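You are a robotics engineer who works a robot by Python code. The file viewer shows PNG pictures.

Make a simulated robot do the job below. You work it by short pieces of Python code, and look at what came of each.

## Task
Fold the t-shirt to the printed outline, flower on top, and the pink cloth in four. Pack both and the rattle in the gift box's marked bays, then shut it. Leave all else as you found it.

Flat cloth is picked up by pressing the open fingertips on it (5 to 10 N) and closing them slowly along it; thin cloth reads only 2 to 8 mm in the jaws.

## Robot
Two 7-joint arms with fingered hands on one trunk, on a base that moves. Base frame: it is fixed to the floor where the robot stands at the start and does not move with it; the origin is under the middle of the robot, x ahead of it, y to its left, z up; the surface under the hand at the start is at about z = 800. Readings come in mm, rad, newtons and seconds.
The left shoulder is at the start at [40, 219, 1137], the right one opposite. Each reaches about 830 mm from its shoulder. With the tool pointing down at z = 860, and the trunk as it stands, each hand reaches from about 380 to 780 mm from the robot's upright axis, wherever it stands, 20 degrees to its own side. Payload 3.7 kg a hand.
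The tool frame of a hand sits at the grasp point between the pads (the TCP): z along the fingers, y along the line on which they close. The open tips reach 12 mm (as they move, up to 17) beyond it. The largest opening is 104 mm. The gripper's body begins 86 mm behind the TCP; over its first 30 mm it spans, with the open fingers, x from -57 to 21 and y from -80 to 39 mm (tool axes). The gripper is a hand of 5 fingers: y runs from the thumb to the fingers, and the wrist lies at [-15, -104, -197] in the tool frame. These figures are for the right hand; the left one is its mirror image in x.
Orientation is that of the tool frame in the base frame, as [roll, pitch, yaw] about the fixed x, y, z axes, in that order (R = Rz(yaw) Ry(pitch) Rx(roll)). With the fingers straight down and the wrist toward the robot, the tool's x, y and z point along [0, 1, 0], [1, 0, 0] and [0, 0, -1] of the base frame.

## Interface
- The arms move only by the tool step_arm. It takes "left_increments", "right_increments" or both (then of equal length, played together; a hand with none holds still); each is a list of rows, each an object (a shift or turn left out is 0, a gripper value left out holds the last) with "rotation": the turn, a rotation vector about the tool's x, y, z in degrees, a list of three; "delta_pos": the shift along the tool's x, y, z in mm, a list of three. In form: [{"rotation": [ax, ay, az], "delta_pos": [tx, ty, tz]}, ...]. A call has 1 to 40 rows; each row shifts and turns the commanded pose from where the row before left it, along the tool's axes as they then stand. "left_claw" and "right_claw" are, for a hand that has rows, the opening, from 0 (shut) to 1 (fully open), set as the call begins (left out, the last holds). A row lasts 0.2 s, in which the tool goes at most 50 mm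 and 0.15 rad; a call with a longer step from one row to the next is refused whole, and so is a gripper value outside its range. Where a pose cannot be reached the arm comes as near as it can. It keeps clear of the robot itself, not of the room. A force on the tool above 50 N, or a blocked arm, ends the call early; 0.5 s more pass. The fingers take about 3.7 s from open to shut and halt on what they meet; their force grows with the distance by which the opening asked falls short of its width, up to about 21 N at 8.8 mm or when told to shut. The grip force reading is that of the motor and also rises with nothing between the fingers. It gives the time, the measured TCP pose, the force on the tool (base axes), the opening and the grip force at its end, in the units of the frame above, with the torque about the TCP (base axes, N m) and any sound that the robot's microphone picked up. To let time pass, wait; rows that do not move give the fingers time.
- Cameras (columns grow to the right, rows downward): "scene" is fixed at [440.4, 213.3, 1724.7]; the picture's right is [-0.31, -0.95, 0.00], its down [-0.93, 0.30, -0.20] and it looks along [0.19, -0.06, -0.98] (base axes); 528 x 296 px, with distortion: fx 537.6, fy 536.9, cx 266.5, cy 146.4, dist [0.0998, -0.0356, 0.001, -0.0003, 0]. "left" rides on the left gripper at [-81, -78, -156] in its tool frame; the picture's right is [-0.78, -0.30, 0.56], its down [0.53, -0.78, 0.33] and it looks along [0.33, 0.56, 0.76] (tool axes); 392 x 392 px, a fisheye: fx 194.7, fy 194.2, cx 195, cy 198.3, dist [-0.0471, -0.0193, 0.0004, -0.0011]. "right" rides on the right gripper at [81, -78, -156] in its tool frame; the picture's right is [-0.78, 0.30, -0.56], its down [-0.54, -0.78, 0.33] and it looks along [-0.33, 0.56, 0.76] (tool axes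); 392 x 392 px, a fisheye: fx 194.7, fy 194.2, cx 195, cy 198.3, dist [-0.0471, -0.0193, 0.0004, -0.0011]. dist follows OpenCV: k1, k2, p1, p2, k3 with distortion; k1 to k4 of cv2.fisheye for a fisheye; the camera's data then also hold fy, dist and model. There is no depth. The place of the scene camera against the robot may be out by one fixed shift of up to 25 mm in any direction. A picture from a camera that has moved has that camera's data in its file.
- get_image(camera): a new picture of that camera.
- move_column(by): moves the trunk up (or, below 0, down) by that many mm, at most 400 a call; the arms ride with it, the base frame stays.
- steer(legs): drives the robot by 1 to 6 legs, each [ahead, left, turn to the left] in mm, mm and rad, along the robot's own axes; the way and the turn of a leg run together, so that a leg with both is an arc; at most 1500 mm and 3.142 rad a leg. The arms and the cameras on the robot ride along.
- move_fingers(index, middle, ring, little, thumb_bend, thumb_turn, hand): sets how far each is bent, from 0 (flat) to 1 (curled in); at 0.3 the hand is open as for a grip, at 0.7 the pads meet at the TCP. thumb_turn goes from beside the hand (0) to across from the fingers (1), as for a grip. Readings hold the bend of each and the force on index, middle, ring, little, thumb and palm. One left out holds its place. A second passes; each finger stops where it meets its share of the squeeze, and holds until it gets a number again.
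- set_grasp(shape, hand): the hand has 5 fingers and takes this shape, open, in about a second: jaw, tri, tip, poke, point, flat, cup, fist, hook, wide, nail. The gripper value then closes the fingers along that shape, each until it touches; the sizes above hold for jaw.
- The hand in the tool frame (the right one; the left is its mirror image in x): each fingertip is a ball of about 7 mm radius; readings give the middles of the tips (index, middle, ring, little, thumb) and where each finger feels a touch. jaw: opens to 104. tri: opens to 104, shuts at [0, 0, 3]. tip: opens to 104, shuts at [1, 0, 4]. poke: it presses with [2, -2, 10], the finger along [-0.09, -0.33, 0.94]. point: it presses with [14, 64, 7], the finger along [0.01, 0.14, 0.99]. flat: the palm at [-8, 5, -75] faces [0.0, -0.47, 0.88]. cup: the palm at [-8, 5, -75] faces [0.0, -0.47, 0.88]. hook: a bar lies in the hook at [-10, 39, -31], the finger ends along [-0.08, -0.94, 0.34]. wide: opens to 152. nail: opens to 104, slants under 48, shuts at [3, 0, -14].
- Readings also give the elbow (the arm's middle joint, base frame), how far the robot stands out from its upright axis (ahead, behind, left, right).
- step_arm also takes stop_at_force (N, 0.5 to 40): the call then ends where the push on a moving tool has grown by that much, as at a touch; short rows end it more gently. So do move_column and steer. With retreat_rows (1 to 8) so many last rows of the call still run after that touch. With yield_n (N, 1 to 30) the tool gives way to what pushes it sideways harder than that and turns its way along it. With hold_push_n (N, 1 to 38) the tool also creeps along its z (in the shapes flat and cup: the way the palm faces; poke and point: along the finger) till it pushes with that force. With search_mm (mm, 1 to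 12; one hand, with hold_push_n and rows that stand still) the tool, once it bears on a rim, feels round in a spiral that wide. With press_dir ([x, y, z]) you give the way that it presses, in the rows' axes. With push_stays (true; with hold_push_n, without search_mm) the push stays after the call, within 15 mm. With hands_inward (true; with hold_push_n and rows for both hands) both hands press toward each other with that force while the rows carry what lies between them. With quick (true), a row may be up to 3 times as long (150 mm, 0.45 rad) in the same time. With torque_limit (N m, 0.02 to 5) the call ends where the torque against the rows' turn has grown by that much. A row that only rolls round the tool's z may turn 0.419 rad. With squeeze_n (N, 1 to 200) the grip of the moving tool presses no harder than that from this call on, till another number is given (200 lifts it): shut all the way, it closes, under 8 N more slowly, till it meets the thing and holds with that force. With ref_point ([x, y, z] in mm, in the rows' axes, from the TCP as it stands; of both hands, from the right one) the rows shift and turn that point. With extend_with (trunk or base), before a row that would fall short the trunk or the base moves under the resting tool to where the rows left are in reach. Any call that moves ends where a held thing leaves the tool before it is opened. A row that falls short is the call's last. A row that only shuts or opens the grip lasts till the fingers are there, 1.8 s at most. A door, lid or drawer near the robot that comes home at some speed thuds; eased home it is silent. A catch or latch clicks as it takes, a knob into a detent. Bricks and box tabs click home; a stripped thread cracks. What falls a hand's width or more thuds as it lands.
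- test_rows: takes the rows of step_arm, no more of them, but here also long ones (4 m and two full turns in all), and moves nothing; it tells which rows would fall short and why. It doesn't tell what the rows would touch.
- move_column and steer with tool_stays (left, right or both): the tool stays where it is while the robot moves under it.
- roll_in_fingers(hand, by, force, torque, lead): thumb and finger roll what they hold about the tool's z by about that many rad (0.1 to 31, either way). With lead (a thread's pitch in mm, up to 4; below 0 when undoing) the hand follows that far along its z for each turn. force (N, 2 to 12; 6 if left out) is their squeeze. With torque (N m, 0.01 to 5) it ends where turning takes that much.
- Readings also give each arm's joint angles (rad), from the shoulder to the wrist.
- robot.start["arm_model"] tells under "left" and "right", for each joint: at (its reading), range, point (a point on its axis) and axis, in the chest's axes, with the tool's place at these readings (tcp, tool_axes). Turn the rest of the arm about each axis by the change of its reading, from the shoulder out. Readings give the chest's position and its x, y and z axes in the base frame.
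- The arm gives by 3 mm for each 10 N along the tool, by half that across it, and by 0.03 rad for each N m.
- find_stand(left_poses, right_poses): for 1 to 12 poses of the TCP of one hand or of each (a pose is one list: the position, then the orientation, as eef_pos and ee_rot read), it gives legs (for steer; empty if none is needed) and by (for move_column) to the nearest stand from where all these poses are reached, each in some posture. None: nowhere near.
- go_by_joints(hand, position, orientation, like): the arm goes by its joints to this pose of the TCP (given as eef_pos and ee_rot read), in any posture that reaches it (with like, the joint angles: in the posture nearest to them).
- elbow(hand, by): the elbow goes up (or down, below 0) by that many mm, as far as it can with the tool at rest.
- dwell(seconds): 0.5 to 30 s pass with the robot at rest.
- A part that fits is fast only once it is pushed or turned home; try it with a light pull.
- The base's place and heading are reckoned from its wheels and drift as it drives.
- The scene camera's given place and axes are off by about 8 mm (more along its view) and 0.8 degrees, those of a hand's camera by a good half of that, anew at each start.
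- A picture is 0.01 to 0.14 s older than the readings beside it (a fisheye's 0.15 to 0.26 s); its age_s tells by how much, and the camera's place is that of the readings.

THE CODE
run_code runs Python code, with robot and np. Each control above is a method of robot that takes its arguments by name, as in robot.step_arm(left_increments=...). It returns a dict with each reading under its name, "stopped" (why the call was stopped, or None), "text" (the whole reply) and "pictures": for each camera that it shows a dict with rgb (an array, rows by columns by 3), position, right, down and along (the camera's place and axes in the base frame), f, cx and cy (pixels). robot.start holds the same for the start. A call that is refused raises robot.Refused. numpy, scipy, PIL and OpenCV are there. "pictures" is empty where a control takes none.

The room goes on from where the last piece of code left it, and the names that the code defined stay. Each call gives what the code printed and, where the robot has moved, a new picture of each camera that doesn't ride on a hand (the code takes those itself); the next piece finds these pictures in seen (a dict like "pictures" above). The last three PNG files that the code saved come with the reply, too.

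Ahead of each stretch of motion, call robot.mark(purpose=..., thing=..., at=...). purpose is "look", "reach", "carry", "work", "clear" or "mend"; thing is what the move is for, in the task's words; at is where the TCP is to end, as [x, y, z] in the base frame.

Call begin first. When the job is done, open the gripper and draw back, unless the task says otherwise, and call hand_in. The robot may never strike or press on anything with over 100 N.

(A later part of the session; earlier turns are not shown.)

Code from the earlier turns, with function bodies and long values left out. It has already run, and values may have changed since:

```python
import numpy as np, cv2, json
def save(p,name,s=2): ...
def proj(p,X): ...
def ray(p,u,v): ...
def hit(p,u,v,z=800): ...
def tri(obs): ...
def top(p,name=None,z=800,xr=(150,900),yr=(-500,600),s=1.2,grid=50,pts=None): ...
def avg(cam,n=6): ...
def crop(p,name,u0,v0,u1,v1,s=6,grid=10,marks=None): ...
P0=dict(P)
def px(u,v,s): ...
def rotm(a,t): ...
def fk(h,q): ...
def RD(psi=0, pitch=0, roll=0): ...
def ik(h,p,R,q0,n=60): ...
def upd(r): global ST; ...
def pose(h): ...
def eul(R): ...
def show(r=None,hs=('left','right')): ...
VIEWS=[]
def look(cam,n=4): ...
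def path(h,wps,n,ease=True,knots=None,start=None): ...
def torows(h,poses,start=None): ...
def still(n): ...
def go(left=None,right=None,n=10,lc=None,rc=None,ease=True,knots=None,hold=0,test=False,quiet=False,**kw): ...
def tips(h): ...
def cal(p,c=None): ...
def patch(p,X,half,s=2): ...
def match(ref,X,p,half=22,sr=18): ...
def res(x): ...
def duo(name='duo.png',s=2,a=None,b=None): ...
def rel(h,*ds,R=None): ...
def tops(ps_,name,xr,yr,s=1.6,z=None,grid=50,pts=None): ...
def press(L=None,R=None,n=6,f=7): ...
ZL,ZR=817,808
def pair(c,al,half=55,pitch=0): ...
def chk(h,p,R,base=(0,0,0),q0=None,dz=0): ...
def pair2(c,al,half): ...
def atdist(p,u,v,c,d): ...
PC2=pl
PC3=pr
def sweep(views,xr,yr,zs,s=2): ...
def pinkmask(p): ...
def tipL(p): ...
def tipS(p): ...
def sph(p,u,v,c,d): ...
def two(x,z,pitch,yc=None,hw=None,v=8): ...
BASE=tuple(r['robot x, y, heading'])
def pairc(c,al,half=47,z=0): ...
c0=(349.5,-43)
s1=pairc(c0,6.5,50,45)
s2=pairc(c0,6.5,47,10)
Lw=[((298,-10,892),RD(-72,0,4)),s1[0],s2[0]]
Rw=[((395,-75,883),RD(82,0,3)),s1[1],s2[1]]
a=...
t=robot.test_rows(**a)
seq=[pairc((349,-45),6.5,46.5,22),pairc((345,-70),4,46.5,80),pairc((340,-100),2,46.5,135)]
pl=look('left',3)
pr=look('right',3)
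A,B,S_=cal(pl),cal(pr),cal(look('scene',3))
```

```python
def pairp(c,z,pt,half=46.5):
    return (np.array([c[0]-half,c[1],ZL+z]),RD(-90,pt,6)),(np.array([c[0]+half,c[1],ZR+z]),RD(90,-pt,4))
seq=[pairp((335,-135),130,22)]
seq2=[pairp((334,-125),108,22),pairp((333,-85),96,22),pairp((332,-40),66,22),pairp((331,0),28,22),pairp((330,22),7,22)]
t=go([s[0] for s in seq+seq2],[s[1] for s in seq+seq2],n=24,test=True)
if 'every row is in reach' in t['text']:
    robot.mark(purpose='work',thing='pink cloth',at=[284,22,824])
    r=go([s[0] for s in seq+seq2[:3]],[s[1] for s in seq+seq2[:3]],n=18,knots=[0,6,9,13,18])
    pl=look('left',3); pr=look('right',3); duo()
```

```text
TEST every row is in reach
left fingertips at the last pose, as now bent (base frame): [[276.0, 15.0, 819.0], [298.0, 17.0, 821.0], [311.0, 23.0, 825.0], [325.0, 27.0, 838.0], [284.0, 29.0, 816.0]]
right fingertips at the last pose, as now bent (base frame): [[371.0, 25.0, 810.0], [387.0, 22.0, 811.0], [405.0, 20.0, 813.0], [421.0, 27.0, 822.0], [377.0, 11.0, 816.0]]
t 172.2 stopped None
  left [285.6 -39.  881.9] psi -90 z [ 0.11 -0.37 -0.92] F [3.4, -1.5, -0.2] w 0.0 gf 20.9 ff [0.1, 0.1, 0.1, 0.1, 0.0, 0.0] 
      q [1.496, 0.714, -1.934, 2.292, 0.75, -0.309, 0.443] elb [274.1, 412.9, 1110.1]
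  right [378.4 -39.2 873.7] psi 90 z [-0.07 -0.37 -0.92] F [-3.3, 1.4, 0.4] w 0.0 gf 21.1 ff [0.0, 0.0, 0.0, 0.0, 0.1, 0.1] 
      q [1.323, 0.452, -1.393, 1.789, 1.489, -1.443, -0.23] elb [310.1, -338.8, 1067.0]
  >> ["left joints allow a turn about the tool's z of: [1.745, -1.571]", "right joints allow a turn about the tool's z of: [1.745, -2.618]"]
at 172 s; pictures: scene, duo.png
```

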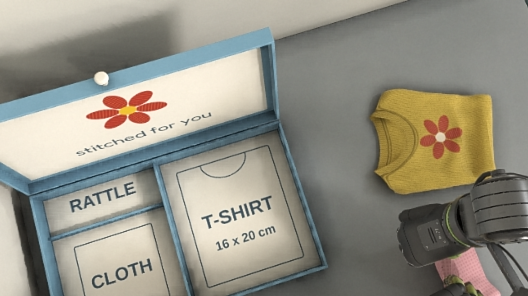

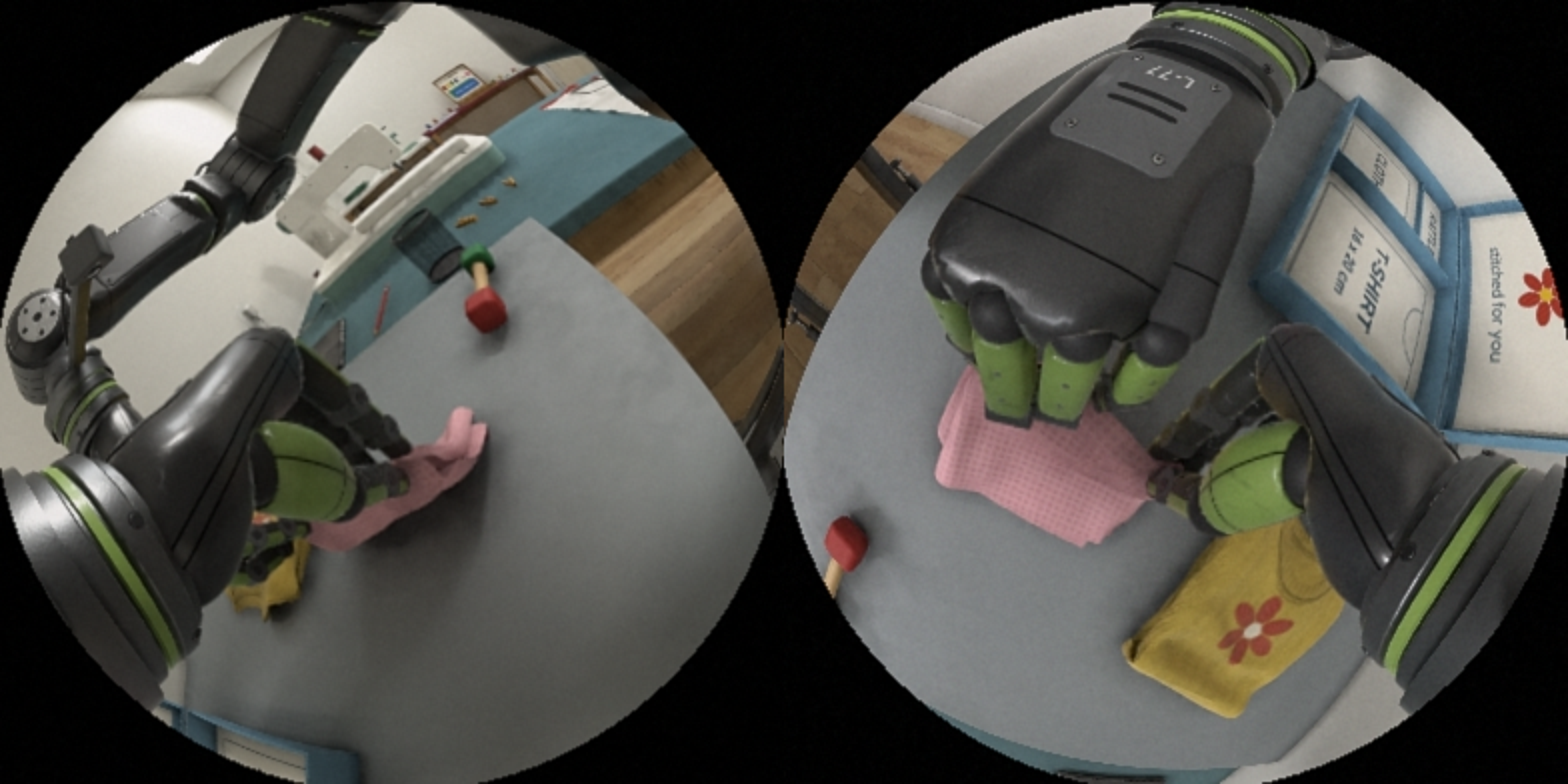

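```python
seq=[pairp((331,-3),30,22,45.5),pairp((330,20),8,22,44.5)]
r=go([s[0] for s in seq],[s[1] for s in seq],n=7)
robot.mark(purpose='clear',thing='pink cloth',at=[286,28,880])
D=[(0,2,2),(0,7,9),(0,9,24)]
r=go(rel('left',*D),rel('right',*D),n=6,lc=0.35,rc=0.35,ease=False,knots=[0,1.5,4,6],quiet=True)
robot.mark(purpose='reach',thing='t-shirt',at=[455,-175,830])
Lw=[((288,28,885),RD(-85,15,4)),((335,0,930),RD(-45,5))]; Rw=[((385,15,877),RD(88,-15,3)),((470,-150,925),RD(72))]
r=go(Lw,Rw,n=11,knots=[0,1,3.5])
pl=look('left',4); pr=look('right',4); ps=look('scene',3); duo(); tops([pl,pr,ps],'a.png',(230,680),(-270,90),z=808,s=1.5)
```

```text
t 174.8 stopped None
  left [285.6  18.8 824.9] psi -90 z [ 0.1  -0.38 -0.92] F [1.9, -1.4, 0.0] w 0.0 gf 21.3 ff [0.0, 0.0, 0.0, 0.0, 0.0, 0.0] 
      q [1.503, 0.843, -2.164, 2.227, 0.719, -0.077, 0.291] elb [245.1, 446.1, 1109.0]
  right [375.5  18.8 815.2] psi 90 z [-0.07 -0.37 -0.92] F [-2.3, 1.3, 0.6] w 0.0 gf 21.2 ff [0.0, 0.1, 0.0, 0.1, 0.0, 0.1] 
      q [1.234, 0.279, -1.466, 1.642, 1.361, -1.358, -0.202] elb [318.1, -287.1, 1035.0]
  >> ["left joints allow a turn about the tool's z of: [1.745, -2.269]", "right joints allow a turn about the tool's z of: [1.745, -1.745]"]
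  >> ["left joints allow a turn about the tool's z of: [1.745, -0.698]", "right joints allow a turn about the tool's z of: [1.745, -1.745]"]
t 180.0 stopped None
  left [ 3.348e+02 -6.000e-01  9.309e+02] psi -45 z [ 0.07 -0.06 -1.  ] F [0.1, -0.2, -0.2] w 36.7 gf 0.0 ff [0.1, 0.0, 0.1, 0.0, 0.0, 0.0] 
      q [1.726, 0.597, -1.796, 2.381, 0.855, -1.047, 1.236] elb [293.9, 382.2, 1174.1]
  right [ 469.8 -150.   925.2] psi 72 z [ 0.01 -0.   -1.  ] F [-0.1, 0.3, 0.1] w 36.7 gf 0.0 ff [0.0, 0.1, 0.0, 0.0, 0.0, 0.1] 
      q [1.203, 0.852, -1.101, 1.733, 1.639, -1.206, -0.476] elb [235.0, -445.0, 1065.0]
  >> ["left joints allow a turn about the tool's z of: [0.524, -1.745]", "right joints allow a turn about the tool's z of: [3.491, -2.618]"]
at 180 s; pictures: scene, duo.png, a.png
```

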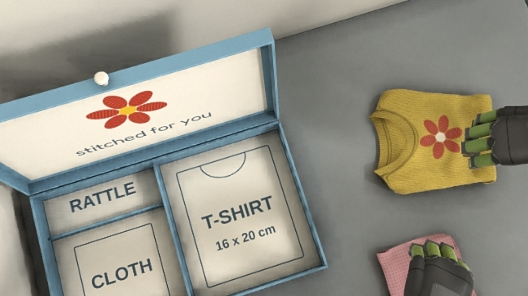

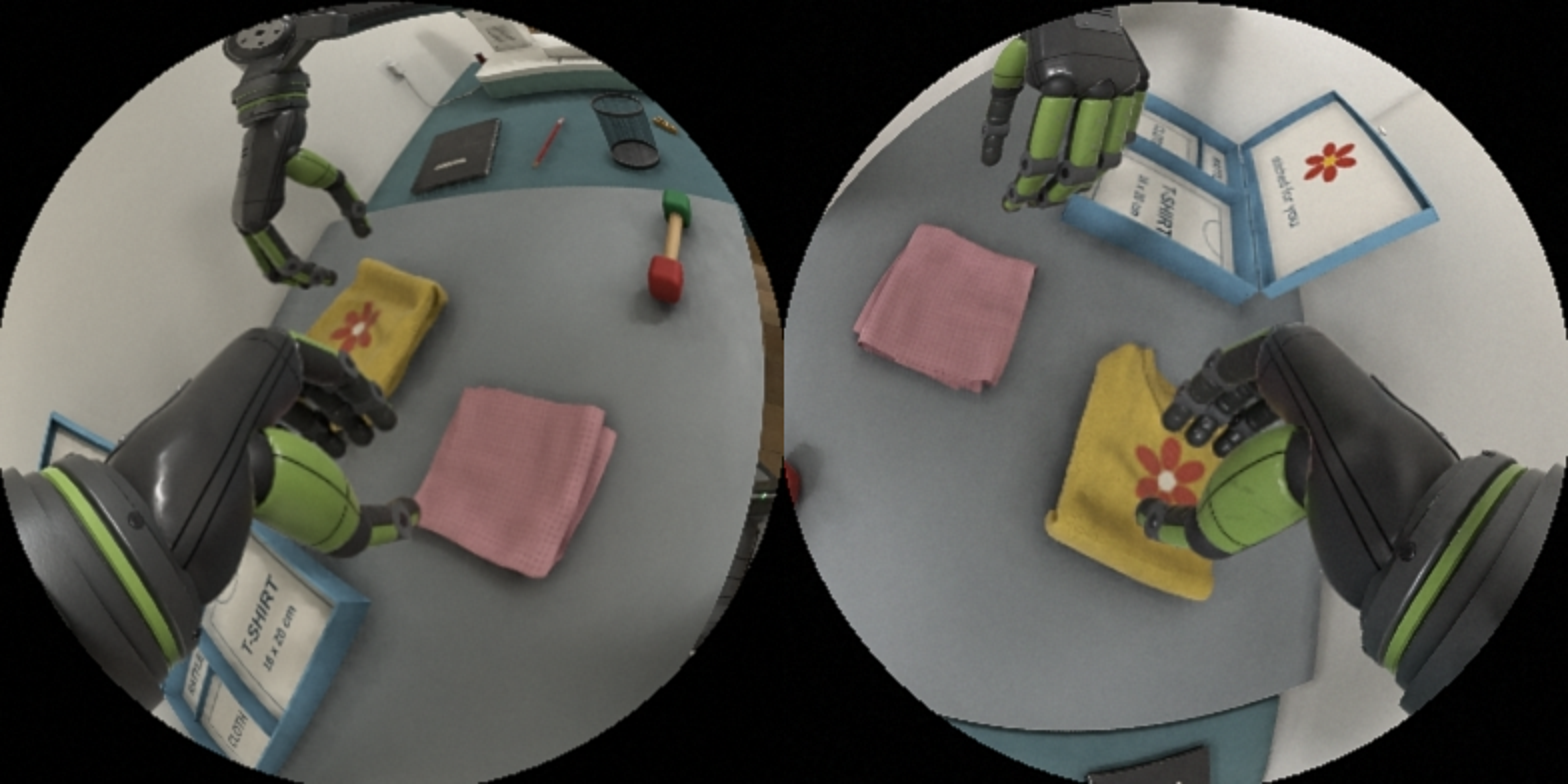

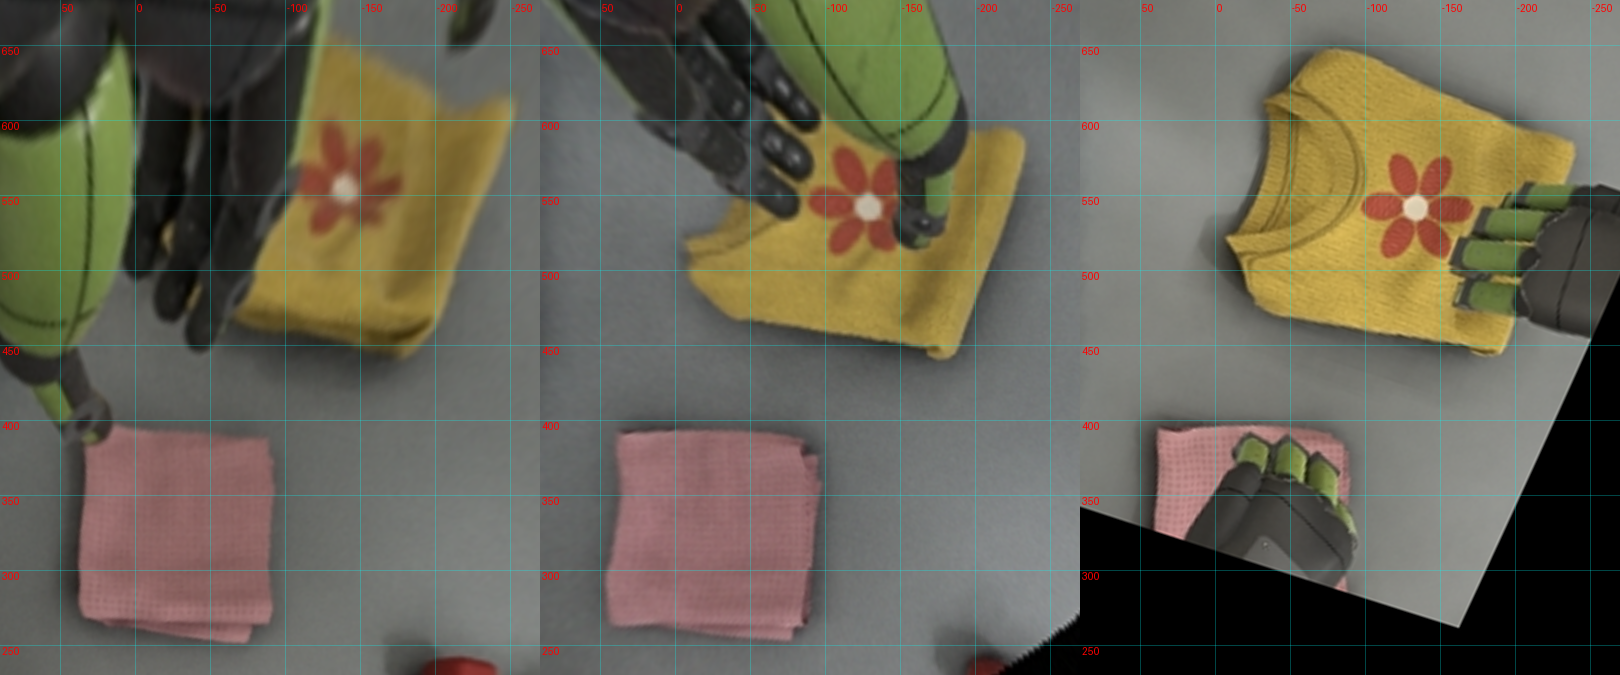

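```python
for i,v in enumerate(VIEWS):
    if v['cam']=='right' and 106<v['t']<121: print(i,v['t'])
v=[v for v in VIEWS if v['cam']=='right' and abs(v['t']-119.2)<0.2][-1]
for u,w in [(970,228),(1000,298),(1047,392)]: print('baseboard foot',hit(cal(v),*px(u-784,w,2),z=0).round(0))
# room corner from several left views
obs=[(cal(P0['left']),*px(110,425,2))]
def cornerline(p,uvs):
    a,b=[ray(p,*q) for q in uvs]; n=np.cross(a,b); n/=np.linalg.norm(n); return n,p['position']
lines=[cornerline(cal(P0['left']),[px(0,372,2),px(110,425,2)]),cornerline(cal(PC3),[px(1350-784,44,2),px(1305-784,80,2)]),cornerline(cal(PC2),[px(57,186,2),px(100,212,2)])]
Am=np.array([n[:2] for n,o in lines]); bm=np.array([n@o-n[2]*1100 for n,o in lines]); print('corner',np.linalg.lstsq(Am,bm,rcond=None)[0])
ps=look('scene',8); crop(ps,'a.png',20,100,340,296,s=5,grid=10)
tops([ps],'b.png',(380,700),(100,590),z=801,s=3,grid=20)
```

```text
62 106.9
81 119.2
baseboard foot [-1000.   644.     0.]
baseboard foot [-546.  618.    0.]
baseboard foot [-79. 591.   0.]
corner [802.5220501  543.79796966]
at 180 s; pictures: a.png, b.png
```

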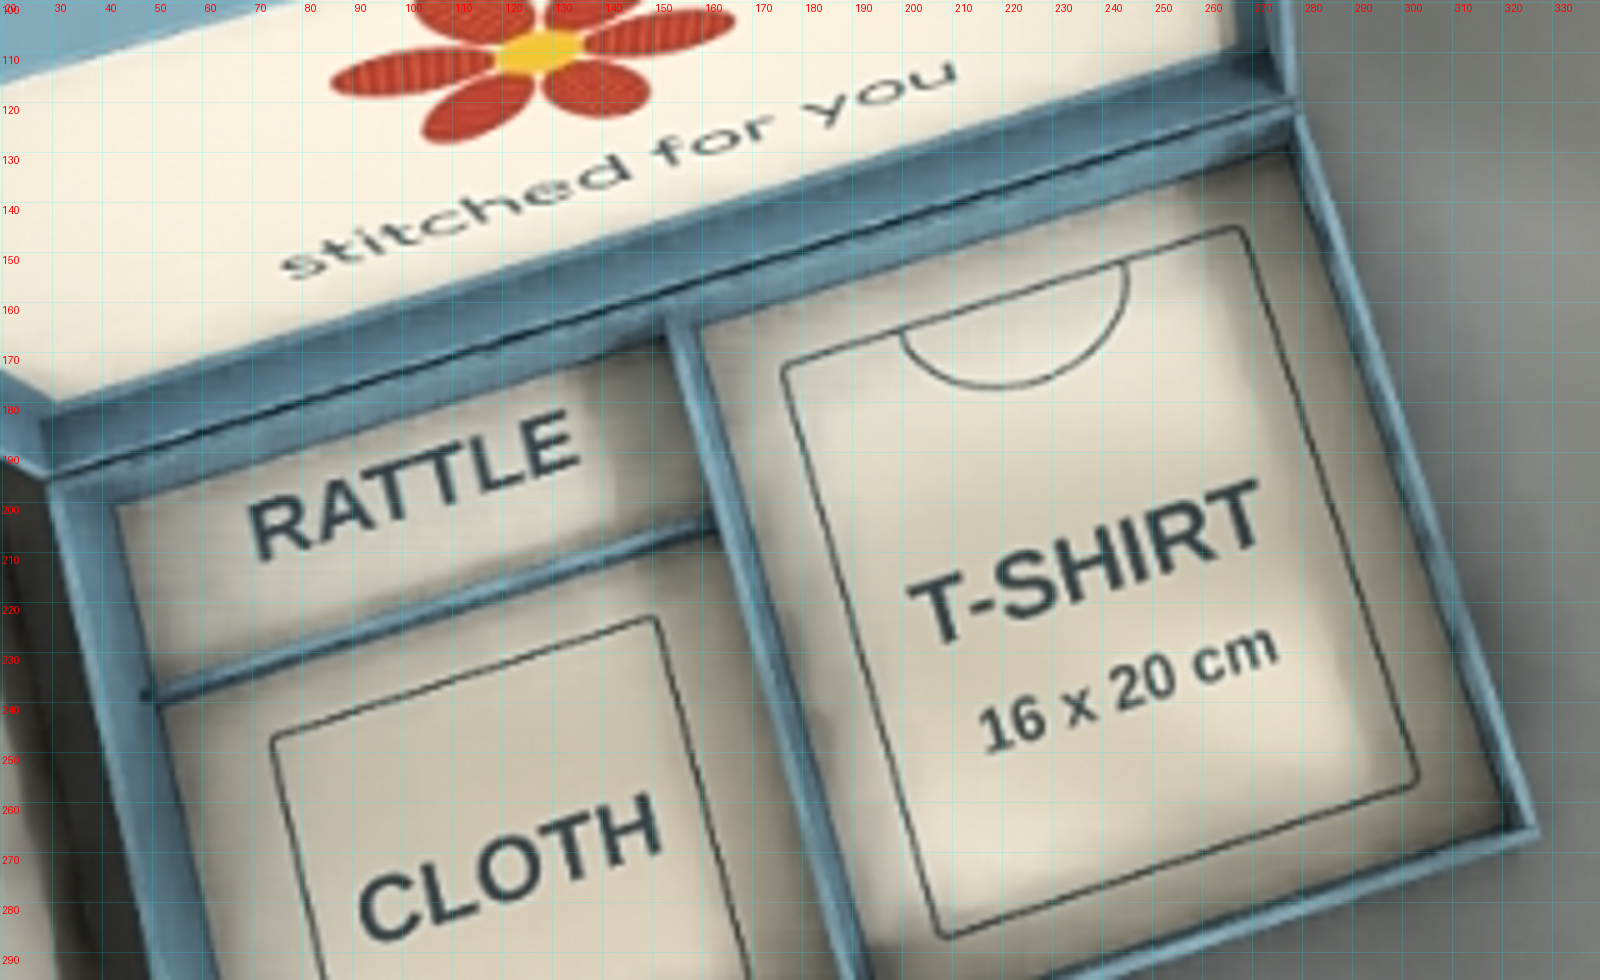

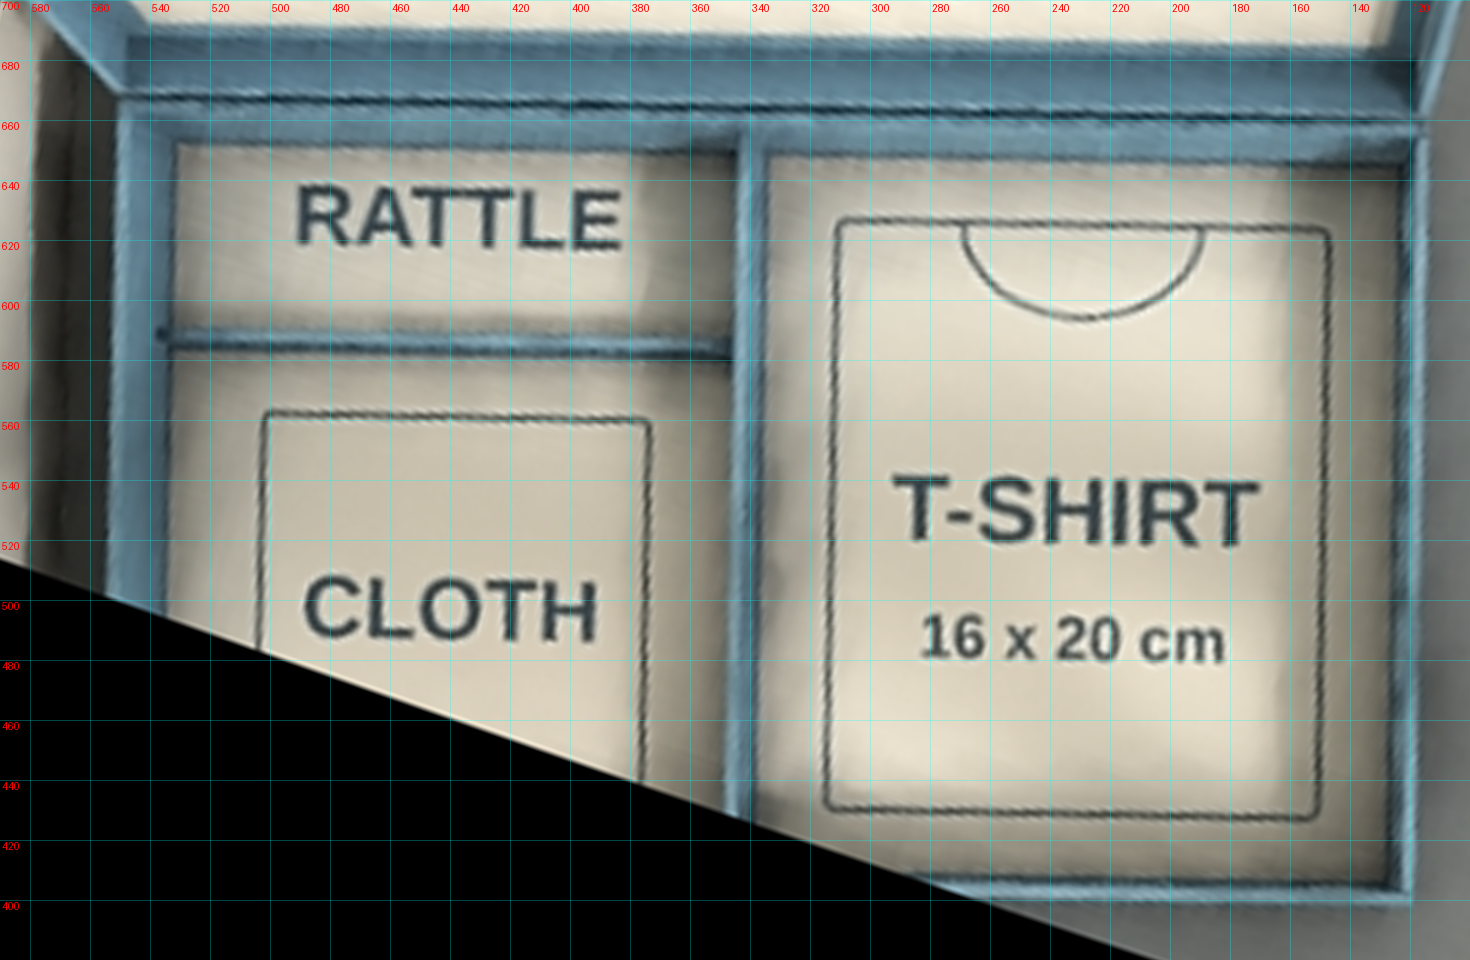

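```python
A,B,S_=cal(pl),cal(pr),cal(ps)
print('N',tri([(A,*px(445,293,2)),(B,*px(1048-784,528,2)),(S_,494.5,180.5)]))
print('F',tri([(A,*px(366,260,2)),(B,*px(1209-784,597,2)),(S_,490,96)]))
crop(pl,'a.png',150,115,240,205,s=10); crop(pr,'b.png',120,225,230,310,s=10)
uS=np.array([0.948,-0.318,0]); vS=np.array([0.318,0.948,0])
gL=np.array([463,-178,0.]); gR=np.array([568,-215,0.])
Lw=[((410,-110,905),RD(-20)),(gL+[0,0,870],RD(0)),(gL+[0,0,ZL],RD(0))]
Rw=[((530,-195,900),RD(72)),(gR+[0,0,862],RD(71.5)),(gR+[0,0,ZR],RD(71.5))]
def shirt2(c,head,z,lean=0,tw=0,half=55.5):
    # c: middle of the two pinches; head: heading of the collar direction; lean>0: fingertips lean toward the collar
    Rz=rotm([0,0,1],np.radians(head)); T=Rz@rotm([0,1,0],-np.radians(lean)); c=np.array([c[0],c[1],0.])
    return (c+Rz@[0,half,0]+[0,0,ZL+z],T@RD(-71.5+tw)),(c+Rz@[0,-half,0]+[0,0,ZR+z],T@RD(tw))
cS=(gL+gR)/2
seq=[shirt2(cS+vS*60,70,100,10),shirt2((535,-40),50,215,10,5),shirt2((570,130),20,250,15,10),shirt2((600,231),-1,235,20,15),shirt2((612,231),-1,175,22,15),shirt2((530,231),-1,100,10,15),shirt2((452,232),-1,25,-8,15)]
a={'left_increments':torows('left',[(np.array(p,float),R) for p,R in Lw]+[s[0] for s in seq]),'right_increments':torows('right',[(np.array(p,float),R) for p,R in Rw]+[s[1] for s in seq])}
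print(robot.test_rows(**a)['text'])
for s in seq: print(chk('left',*s[0],BASE),'|',chk('right',*s[1],BASE))
```

```text
N (array([ 443.25312838, -183.5234948 ,  814.2640675 ]), [array([-0.1, -0.5]), array([0.7, 1.1]), array([-1.1,  1.2])])
F (array([ 577.61419817, -230.39745569,  825.37610736]), [array([-0.3,  0.4]), array([0.3, 0.9]), array([-0.1,  0.6])])
every row is in reach
left fingertips at the last pose, as now bent (base frame): [[461.0, 262.0, 835.0], [475.0, 271.0, 833.0], [490.0, 281.0, 835.0], [505.0, 286.0, 845.0], [439.0, 309.0, 840.0]]
right fingertips at the last pose, as now bent (base frame): [[473.0, 188.0, 827.0], [477.0, 172.0, 826.0], [482.0, 156.0, 829.0], [489.0, 141.0, 840.0], [424.0, 170.0, 835.0]]
err0/0 mg0.26 q[ 1.56 -0.14 -1.65  1.38  0.86 -1.59  1.46] elb[ 332.  156. 1132.] | err0/0 mg0.76 q[ 1.14  0.56 -0.87  1.1   1.66 -1.25 -0.91] elb[ 277. -374. 1032.]
err0/0 mg0.55 q[ 1.79  0.32 -1.55  1.77  1.08 -1.46  1.13] elb[ 320.  302. 1204.] | err0/0 mg0.83 q[ 1.35  0.53 -1.    1.4   1.44 -1.18 -0.21] elb[ 298. -365. 1087.]
err0/0 mg0.75 q[ 1.48  0.81 -1.08  1.71  1.27 -1.25  0.06] elb[ 251.  438. 1127.] | err0/0 mg0.57 q[ 1.54  0.17 -1.23  1.37  0.89 -1.18  0.66] elb[ 336. -254. 1133.]
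err0/0 mg0.79 q[ 1.32  0.86 -0.85  1.32  1.58 -1.21 -0.76] elb[ 236.  450. 1097.] | err0/0 mg0.18 q[ 1.61 -0.22 -1.42  1.02  0.65 -1.25  1.04] elb[ 325. -130. 1153.]
err0/0 mg0.93 q[ 1.18  0.85 -0.83  1.32  1.55 -1.08 -0.84] elb[ 228.  450. 1066.] | err0/0 mg0.18 q[ 1.45 -0.22 -1.41  1.    0.46 -1.18  1.07] elb[ 324. -129. 1105.]
err0/0 mg0.91 q[ 1.    1.   -0.85  1.55  1.6  -1.09 -0.7 ] elb[ 182.  479. 1049.] | err0/0 mg0.24 q[ 1.35 -0.16 -1.46  1.23  0.55 -1.34  1.19] elb[ 323. -147. 1071.]
err0/0 mg0.80 q[ 0.88  1.04 -0.91  1.58  1.66 -1.2  -0.61] elb[ 163.  486. 1036.] | err0/0 mg0.25 q[ 1.26 -0.15 -1.5   1.27  0.78 -1.36  1.22] elb[ 316. -150. 1043.]
at 180 s; pictures: scene, a.png, b.png
```

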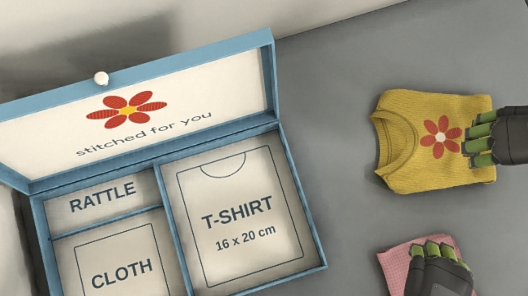

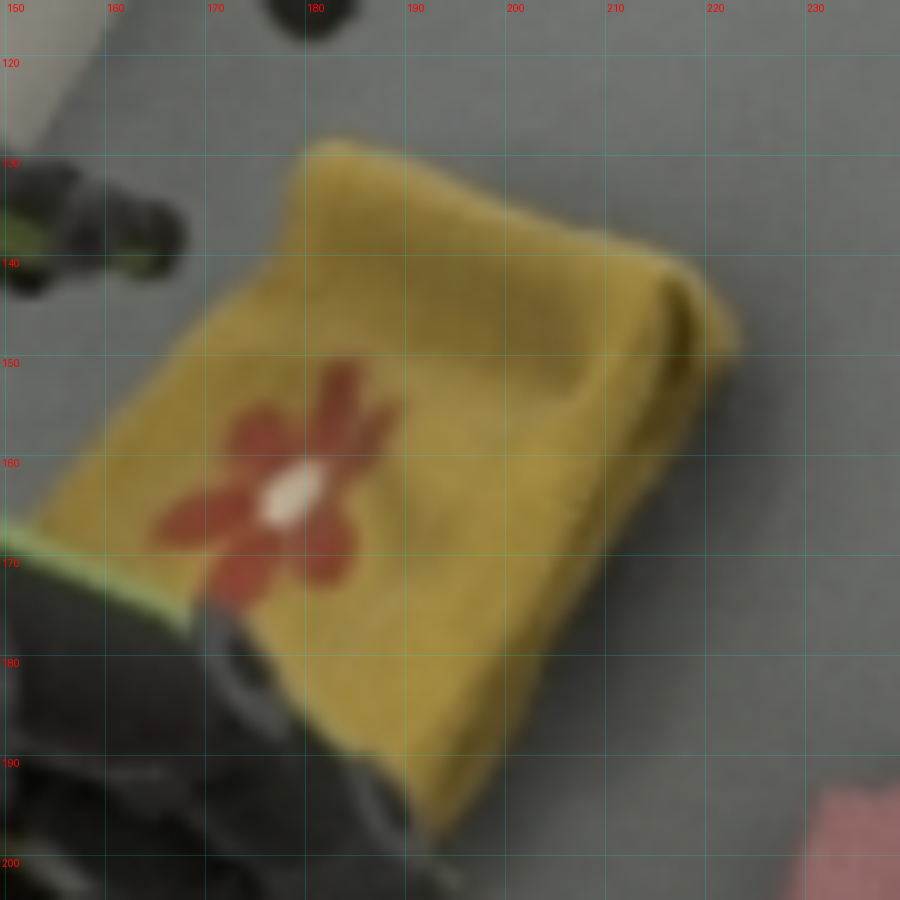

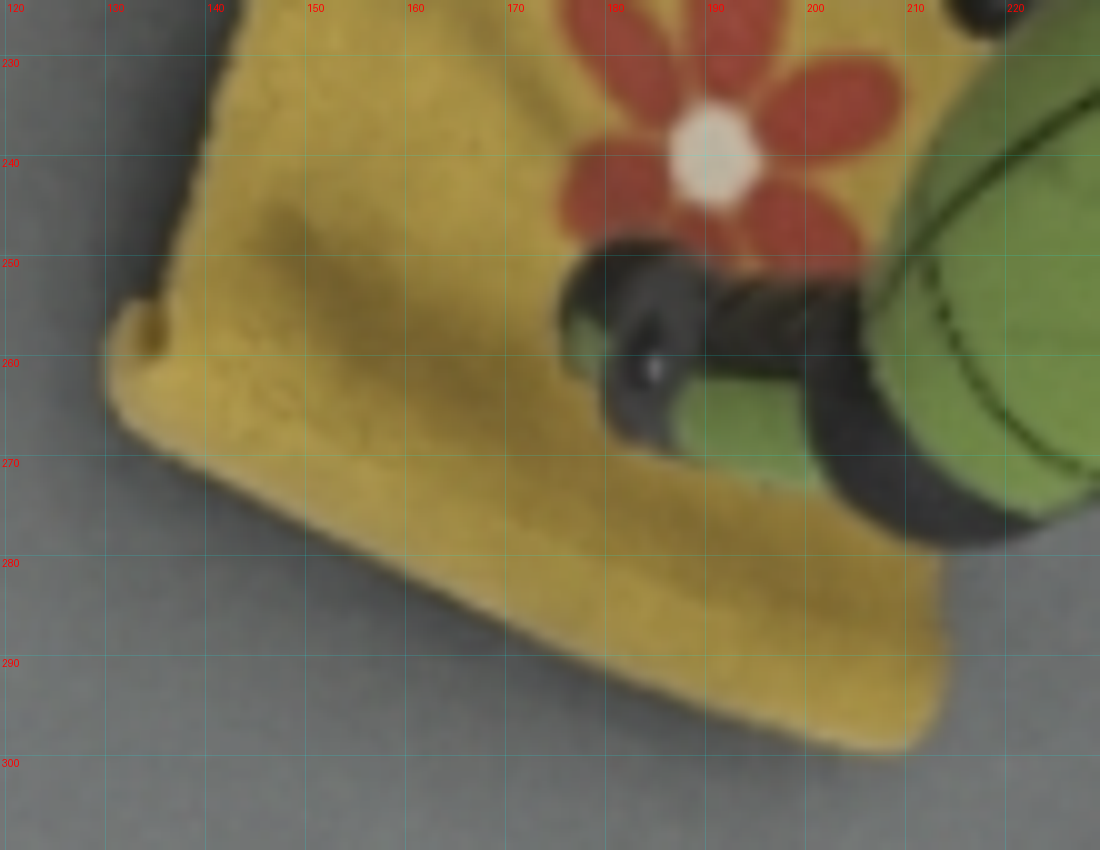

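```python
gL=np.array([459,-175,0.]); gR=np.array([566,-209,0.])
Lw=[((415,-115,905),RD(-15)),(gL+[0,0,868],RD(0)),(gL+[0,0,848],RD(0))]
Rw=[((535,-190,900),RD(72)),(gR+[0,0,862],RD(71.5)),(gR+[0,0,842],RD(71.5))]
robot.mark(purpose='reach',thing='t-shirt',at=[459,-175,818])
r=go(Lw,Rw,n=12,lc=0.25,rc=0.36,knots=[0,2,3.3,4])
pl=look('left',3); pr=look('right',3); duo()
tops([pl,pr],'a.png',(410,620),(-270,-110),z=818,s=4,grid=20,pts=np.vstack([tips('left'),tips('right')]))
```

```text
t 182.8 stopped None
  left [ 459.3 -175.6  847.4] psi -0 z [-0. -0. -1.] F [0.1, -0.7, 0.2] w 24.5 gf 0.0 ff [0.0, 0.1, 0.1, 0.0, 0.1, 0.0] 
      q [1.344, -0.209, -1.616, 1.312, 0.709, -1.496, 1.574] elb [322.1, 134.1, 1067.1]
  right [ 565.6 -208.5  841.5] psi 72 z [-0.  0. -1.] F [0.0, 0.5, -0.2] w 36.7 gf 0.0 ff [0.0, 0.0, 0.1, 0.0, 0.1, 0.0] 
      q [1.159, 0.668, -1.115, 1.126, 1.717, -1.199, -0.962] elb [266.1, -401.0, 1039.7]
  >> ["left joints allow a turn about the tool's z of: [2.094, -0.349]", "right joints allow a turn about the tool's z of: [3.142, -0.698]"]
at 183 s; pictures: scene, duo.png, a.png
```

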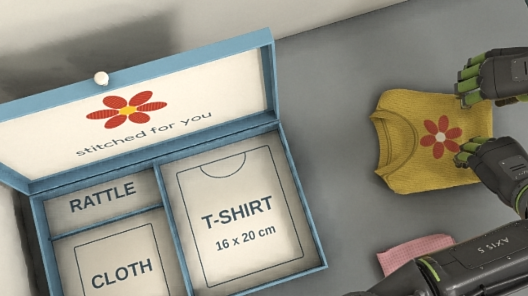

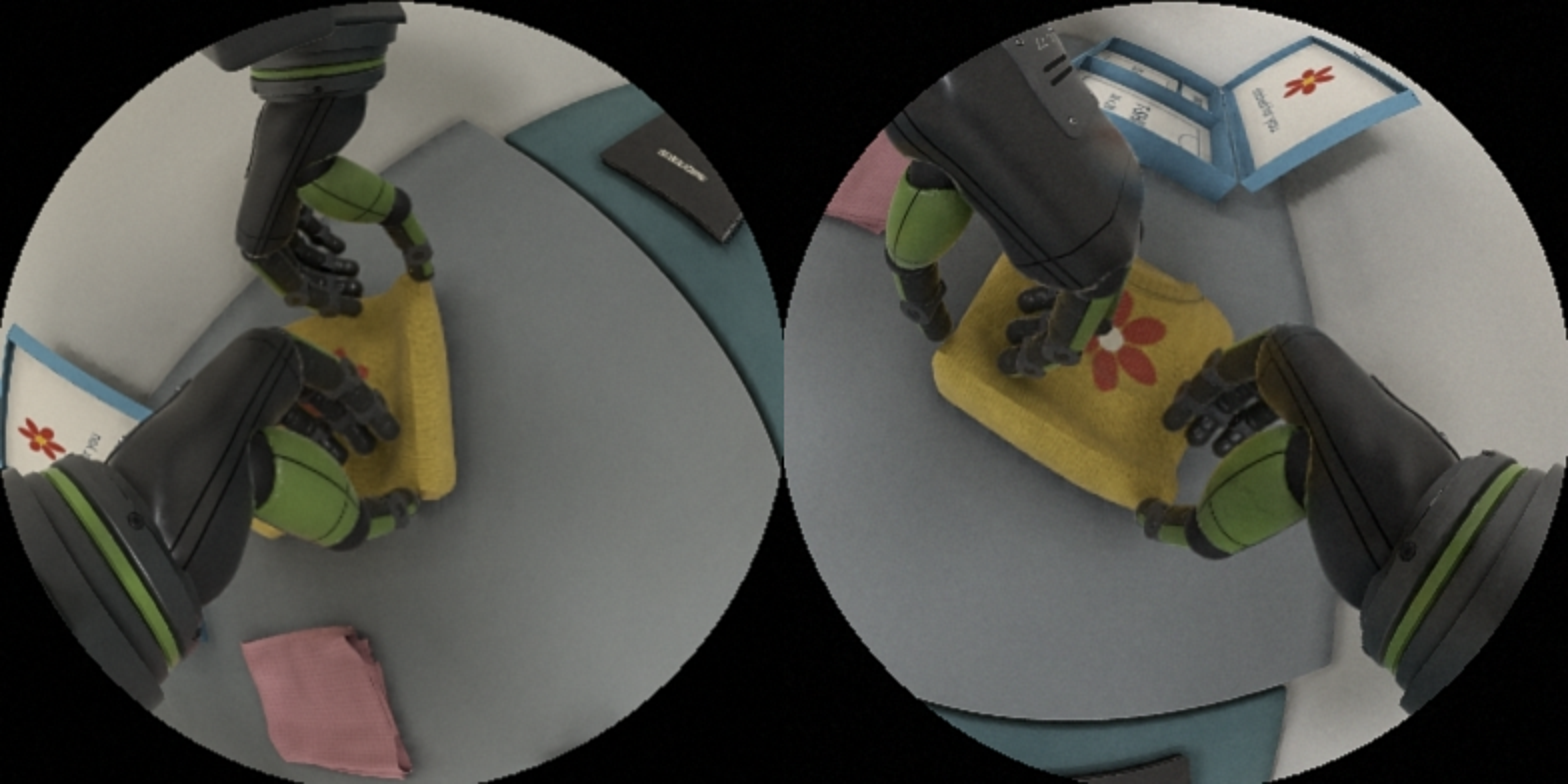

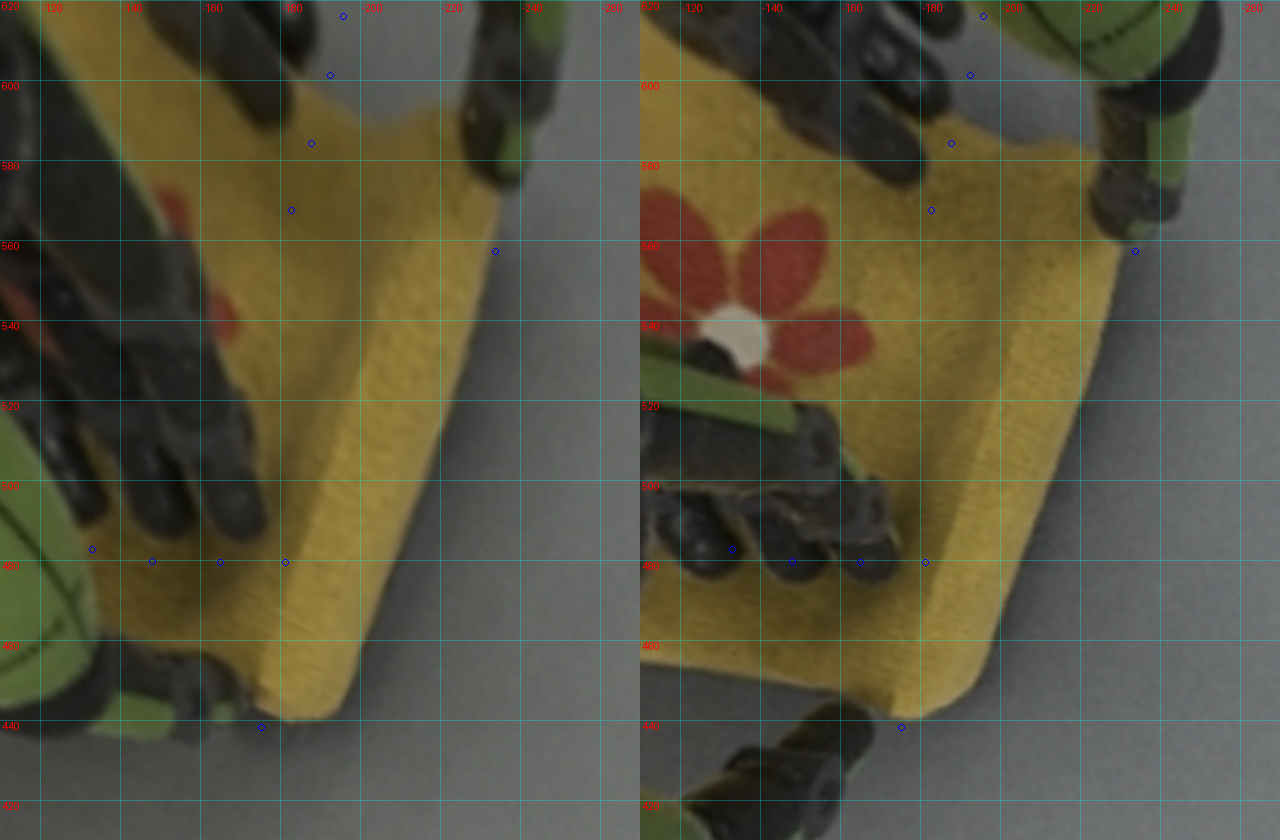

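```python
r=go([((457,-178,826),RD(0))],[((565,-212,817),RD(71.5))],n=3,quiet=True)
r=go([],[],n=5,hold_push_n=7)
robot.mark(purpose='work',thing='t-shirt',at=[465,-178,818])
r=go(rel('left',(9,0,0)),rel('right',vS*8),n=6,ease=False,hold=3,lc=0,rc=0,hold_push_n=7)
pl=look('left',3); pr=look('right',3); duo()
```

```text
>> ["left joints allow a turn about the tool's z of: [2.094, -0.349]", "right joints allow a turn about the tool's z of: [2.618, -0.698]"]
t 185.3 stopped None
  left [ 457.4 -178.2  823.4] psi 0 z [ 0.01  0.   -1.  ] F [0.6, -0.8, 5.8] w 26.5 gf 0.0 ff [0.0, 0.0, 0.0, 0.0, 0.0, 0.0] 
      q [1.279, -0.232, -1.625, 1.265, 0.642, -1.485, 1.573] elb [313.9, 127.0, 1047.8]
  right [ 565.7 -212.1  810.7] psi 71 z [ 0.01  0.   -1.  ] F [0.3, -0.3, 5.6] w 38.1 gf 0.1 ff [0.0, 0.1, 0.1, 0.1, 0.1, 0.0] 
      q [1.105, 0.654, -1.105, 1.082, 1.714, -1.154, -1.026] elb [262.0, -397.8, 1026.0]
  >> ["left joints allow a turn about the tool's z of: [2.094, -0.349]", "right joints allow a turn about the tool's z of: [2.094, -0.698]"]
t 187.5 stopped None
  left [ 466.5 -177.6  824.2] psi 1 z [ 0.    0.01 -1.  ] F [1.3, 1.2, 6.6] w 0.0 gf 21.1 ff [0.0, 0.0, 0.1, 0.1, 0.0, 0.0] 
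      q [1.283, -0.237, -1.618, 1.227, 0.648, -1.466, 1.546] elb [314.2, 126.0, 1048.9]
  right [ 568.2 -203.9  811.5] psi 72 z [ 0.01  0.   -1.  ] F [-1.1, 0.4, 7.2] w 1.7 gf 20.6 ff [0.0, 0.0, 0.1, 0.0, 0.0, 0.1] 
      q [1.11, 0.635, -1.108, 1.07, 1.707, -1.152, -1.019] elb [266.0, -392.0, 1026.0]
  >> ["left joints allow a turn about the tool's z of: [2.094, -0.349]", "right joints allow a turn about the tool's z of: [1.571, -0.524]"]
at 188 s; pictures: scene, duo.png
```

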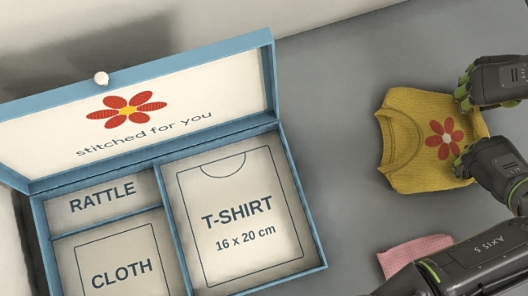

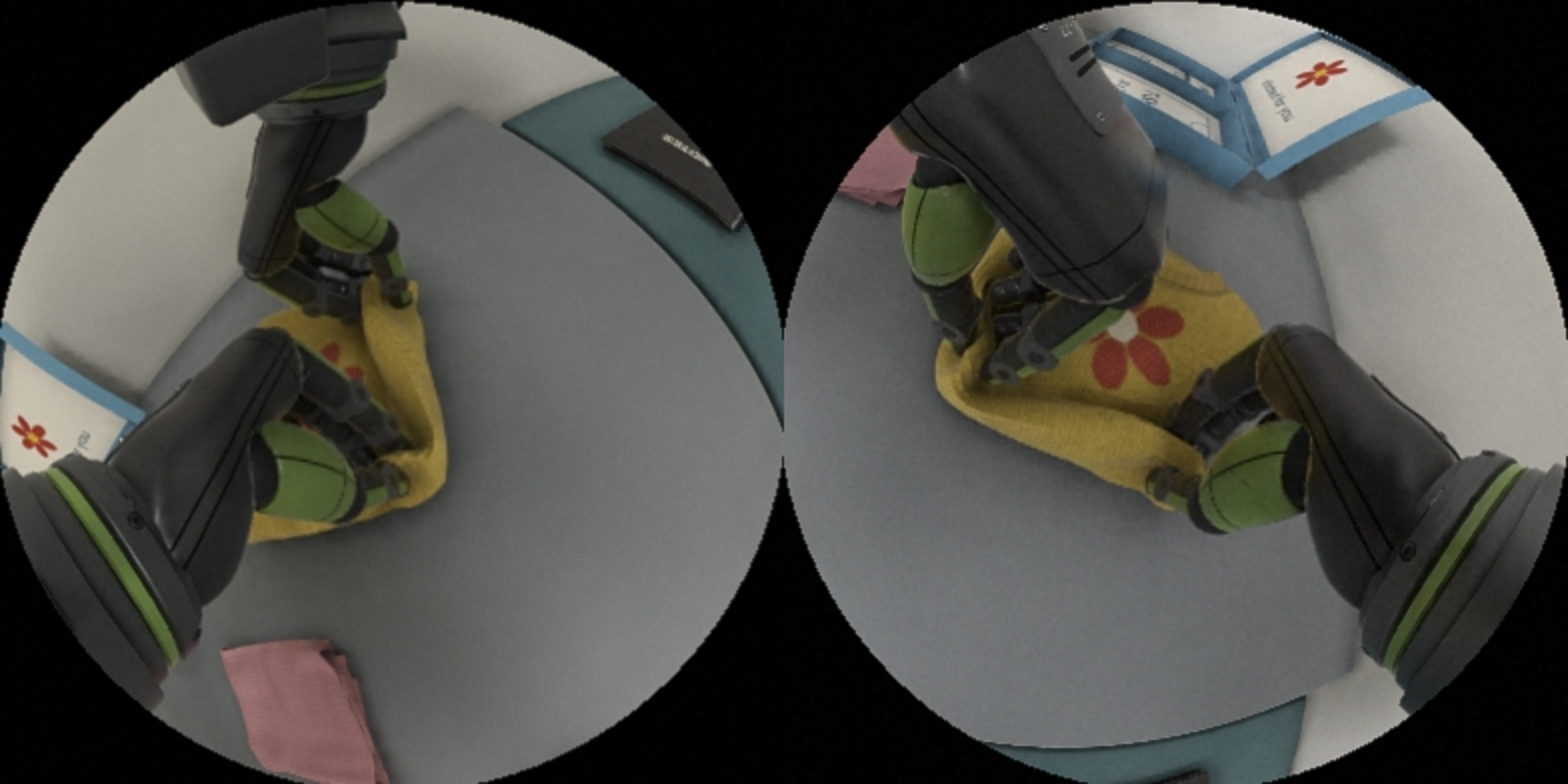

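```python
def shirt2(c,head,z,lean=0,tw=0,half=52.5,twl=None):
    Rz=rotm([0,0,1],np.radians(head)); T=Rz@rotm([0,1,0],-np.radians(lean)); c=np.array([c[0],c[1],0.])
    return (c+Rz@[0,half,0]+[0,0,ZL+3+z],T@RD(-75+(tw if twl is None else twl))),(c+Rz@[0,-half,0]+[0,0,ZR+2+z],T@RD(-4+tw))
cS=np.array([517.3,-190.7,0])
seq=[shirt2(cS+vS*8,75,28),shirt2(cS+vS*55,72,110,5),shirt2((540,-50),55,210,10,5),shirt2((565,60),30,240,15,10)]
robot.mark(purpose='carry',thing='t-shirt',at=[452,285,840])
t=go([s[0] for s in seq],[s[1] for s in seq],n=22,test=True)
if 'every row is in reach' in t['text']:
    r=go([s[0] for s in seq],[s[1] for s in seq],n=22,knots=[0,2.5,7,13,20])
    look('left',2); pl=look('left',2); pr=look('right',2); duo()
```

```text
TEST every row is in reach
left fingertips at the last pose, as now bent (base frame): [[541.0, 95.0, 1049.0], [552.0, 112.0, 1054.0], [556.0, 128.0, 1061.0], [562.0, 137.0, 1077.0], [534.0, 112.0, 1051.0]]
right fingertips at the last pose, as now bent (base frame): [[596.0, 25.0, 1043.0], [604.0, 10.0, 1043.0], [609.0, -8.0, 1046.0], [617.0, -19.0, 1059.0], [584.0, 10.0, 1039.0]]
t 193.1 stopped None
  left [ 540.1  105.4 1055.1] psi -36 z [ 0.22  0.12 -0.97] F [0.1, -0.4, 0.0] w 0.0 gf 21.0 ff [0.1, 0.1, 0.0, 0.0, 0.0, 0.1] 
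      q [1.587, 0.661, -1.26, 1.794, 1.112, -1.304, 0.442] elb [285.1, 398.9, 1150.1]
  right [ 591.3   15.2 1044.6] psi 36 z [ 0.22  0.12 -0.97] F [0.1, 0.5, -0.5] w 0.7 gf 20.9 ff [0.0, 0.1, 0.0, 0.0, 0.1, 0.0] 
      q [1.487, 0.38, -1.211, 1.503, 1.03, -1.094, 0.49] elb [325.0, -319.0, 1121.0]
  >> ["left joints allow a turn about the tool's z of: [2.094, -1.745]", "right joints allow a turn about the tool's z of: [2.269, -1.396]"]
at 194 s; pictures: scene, duo.png
```

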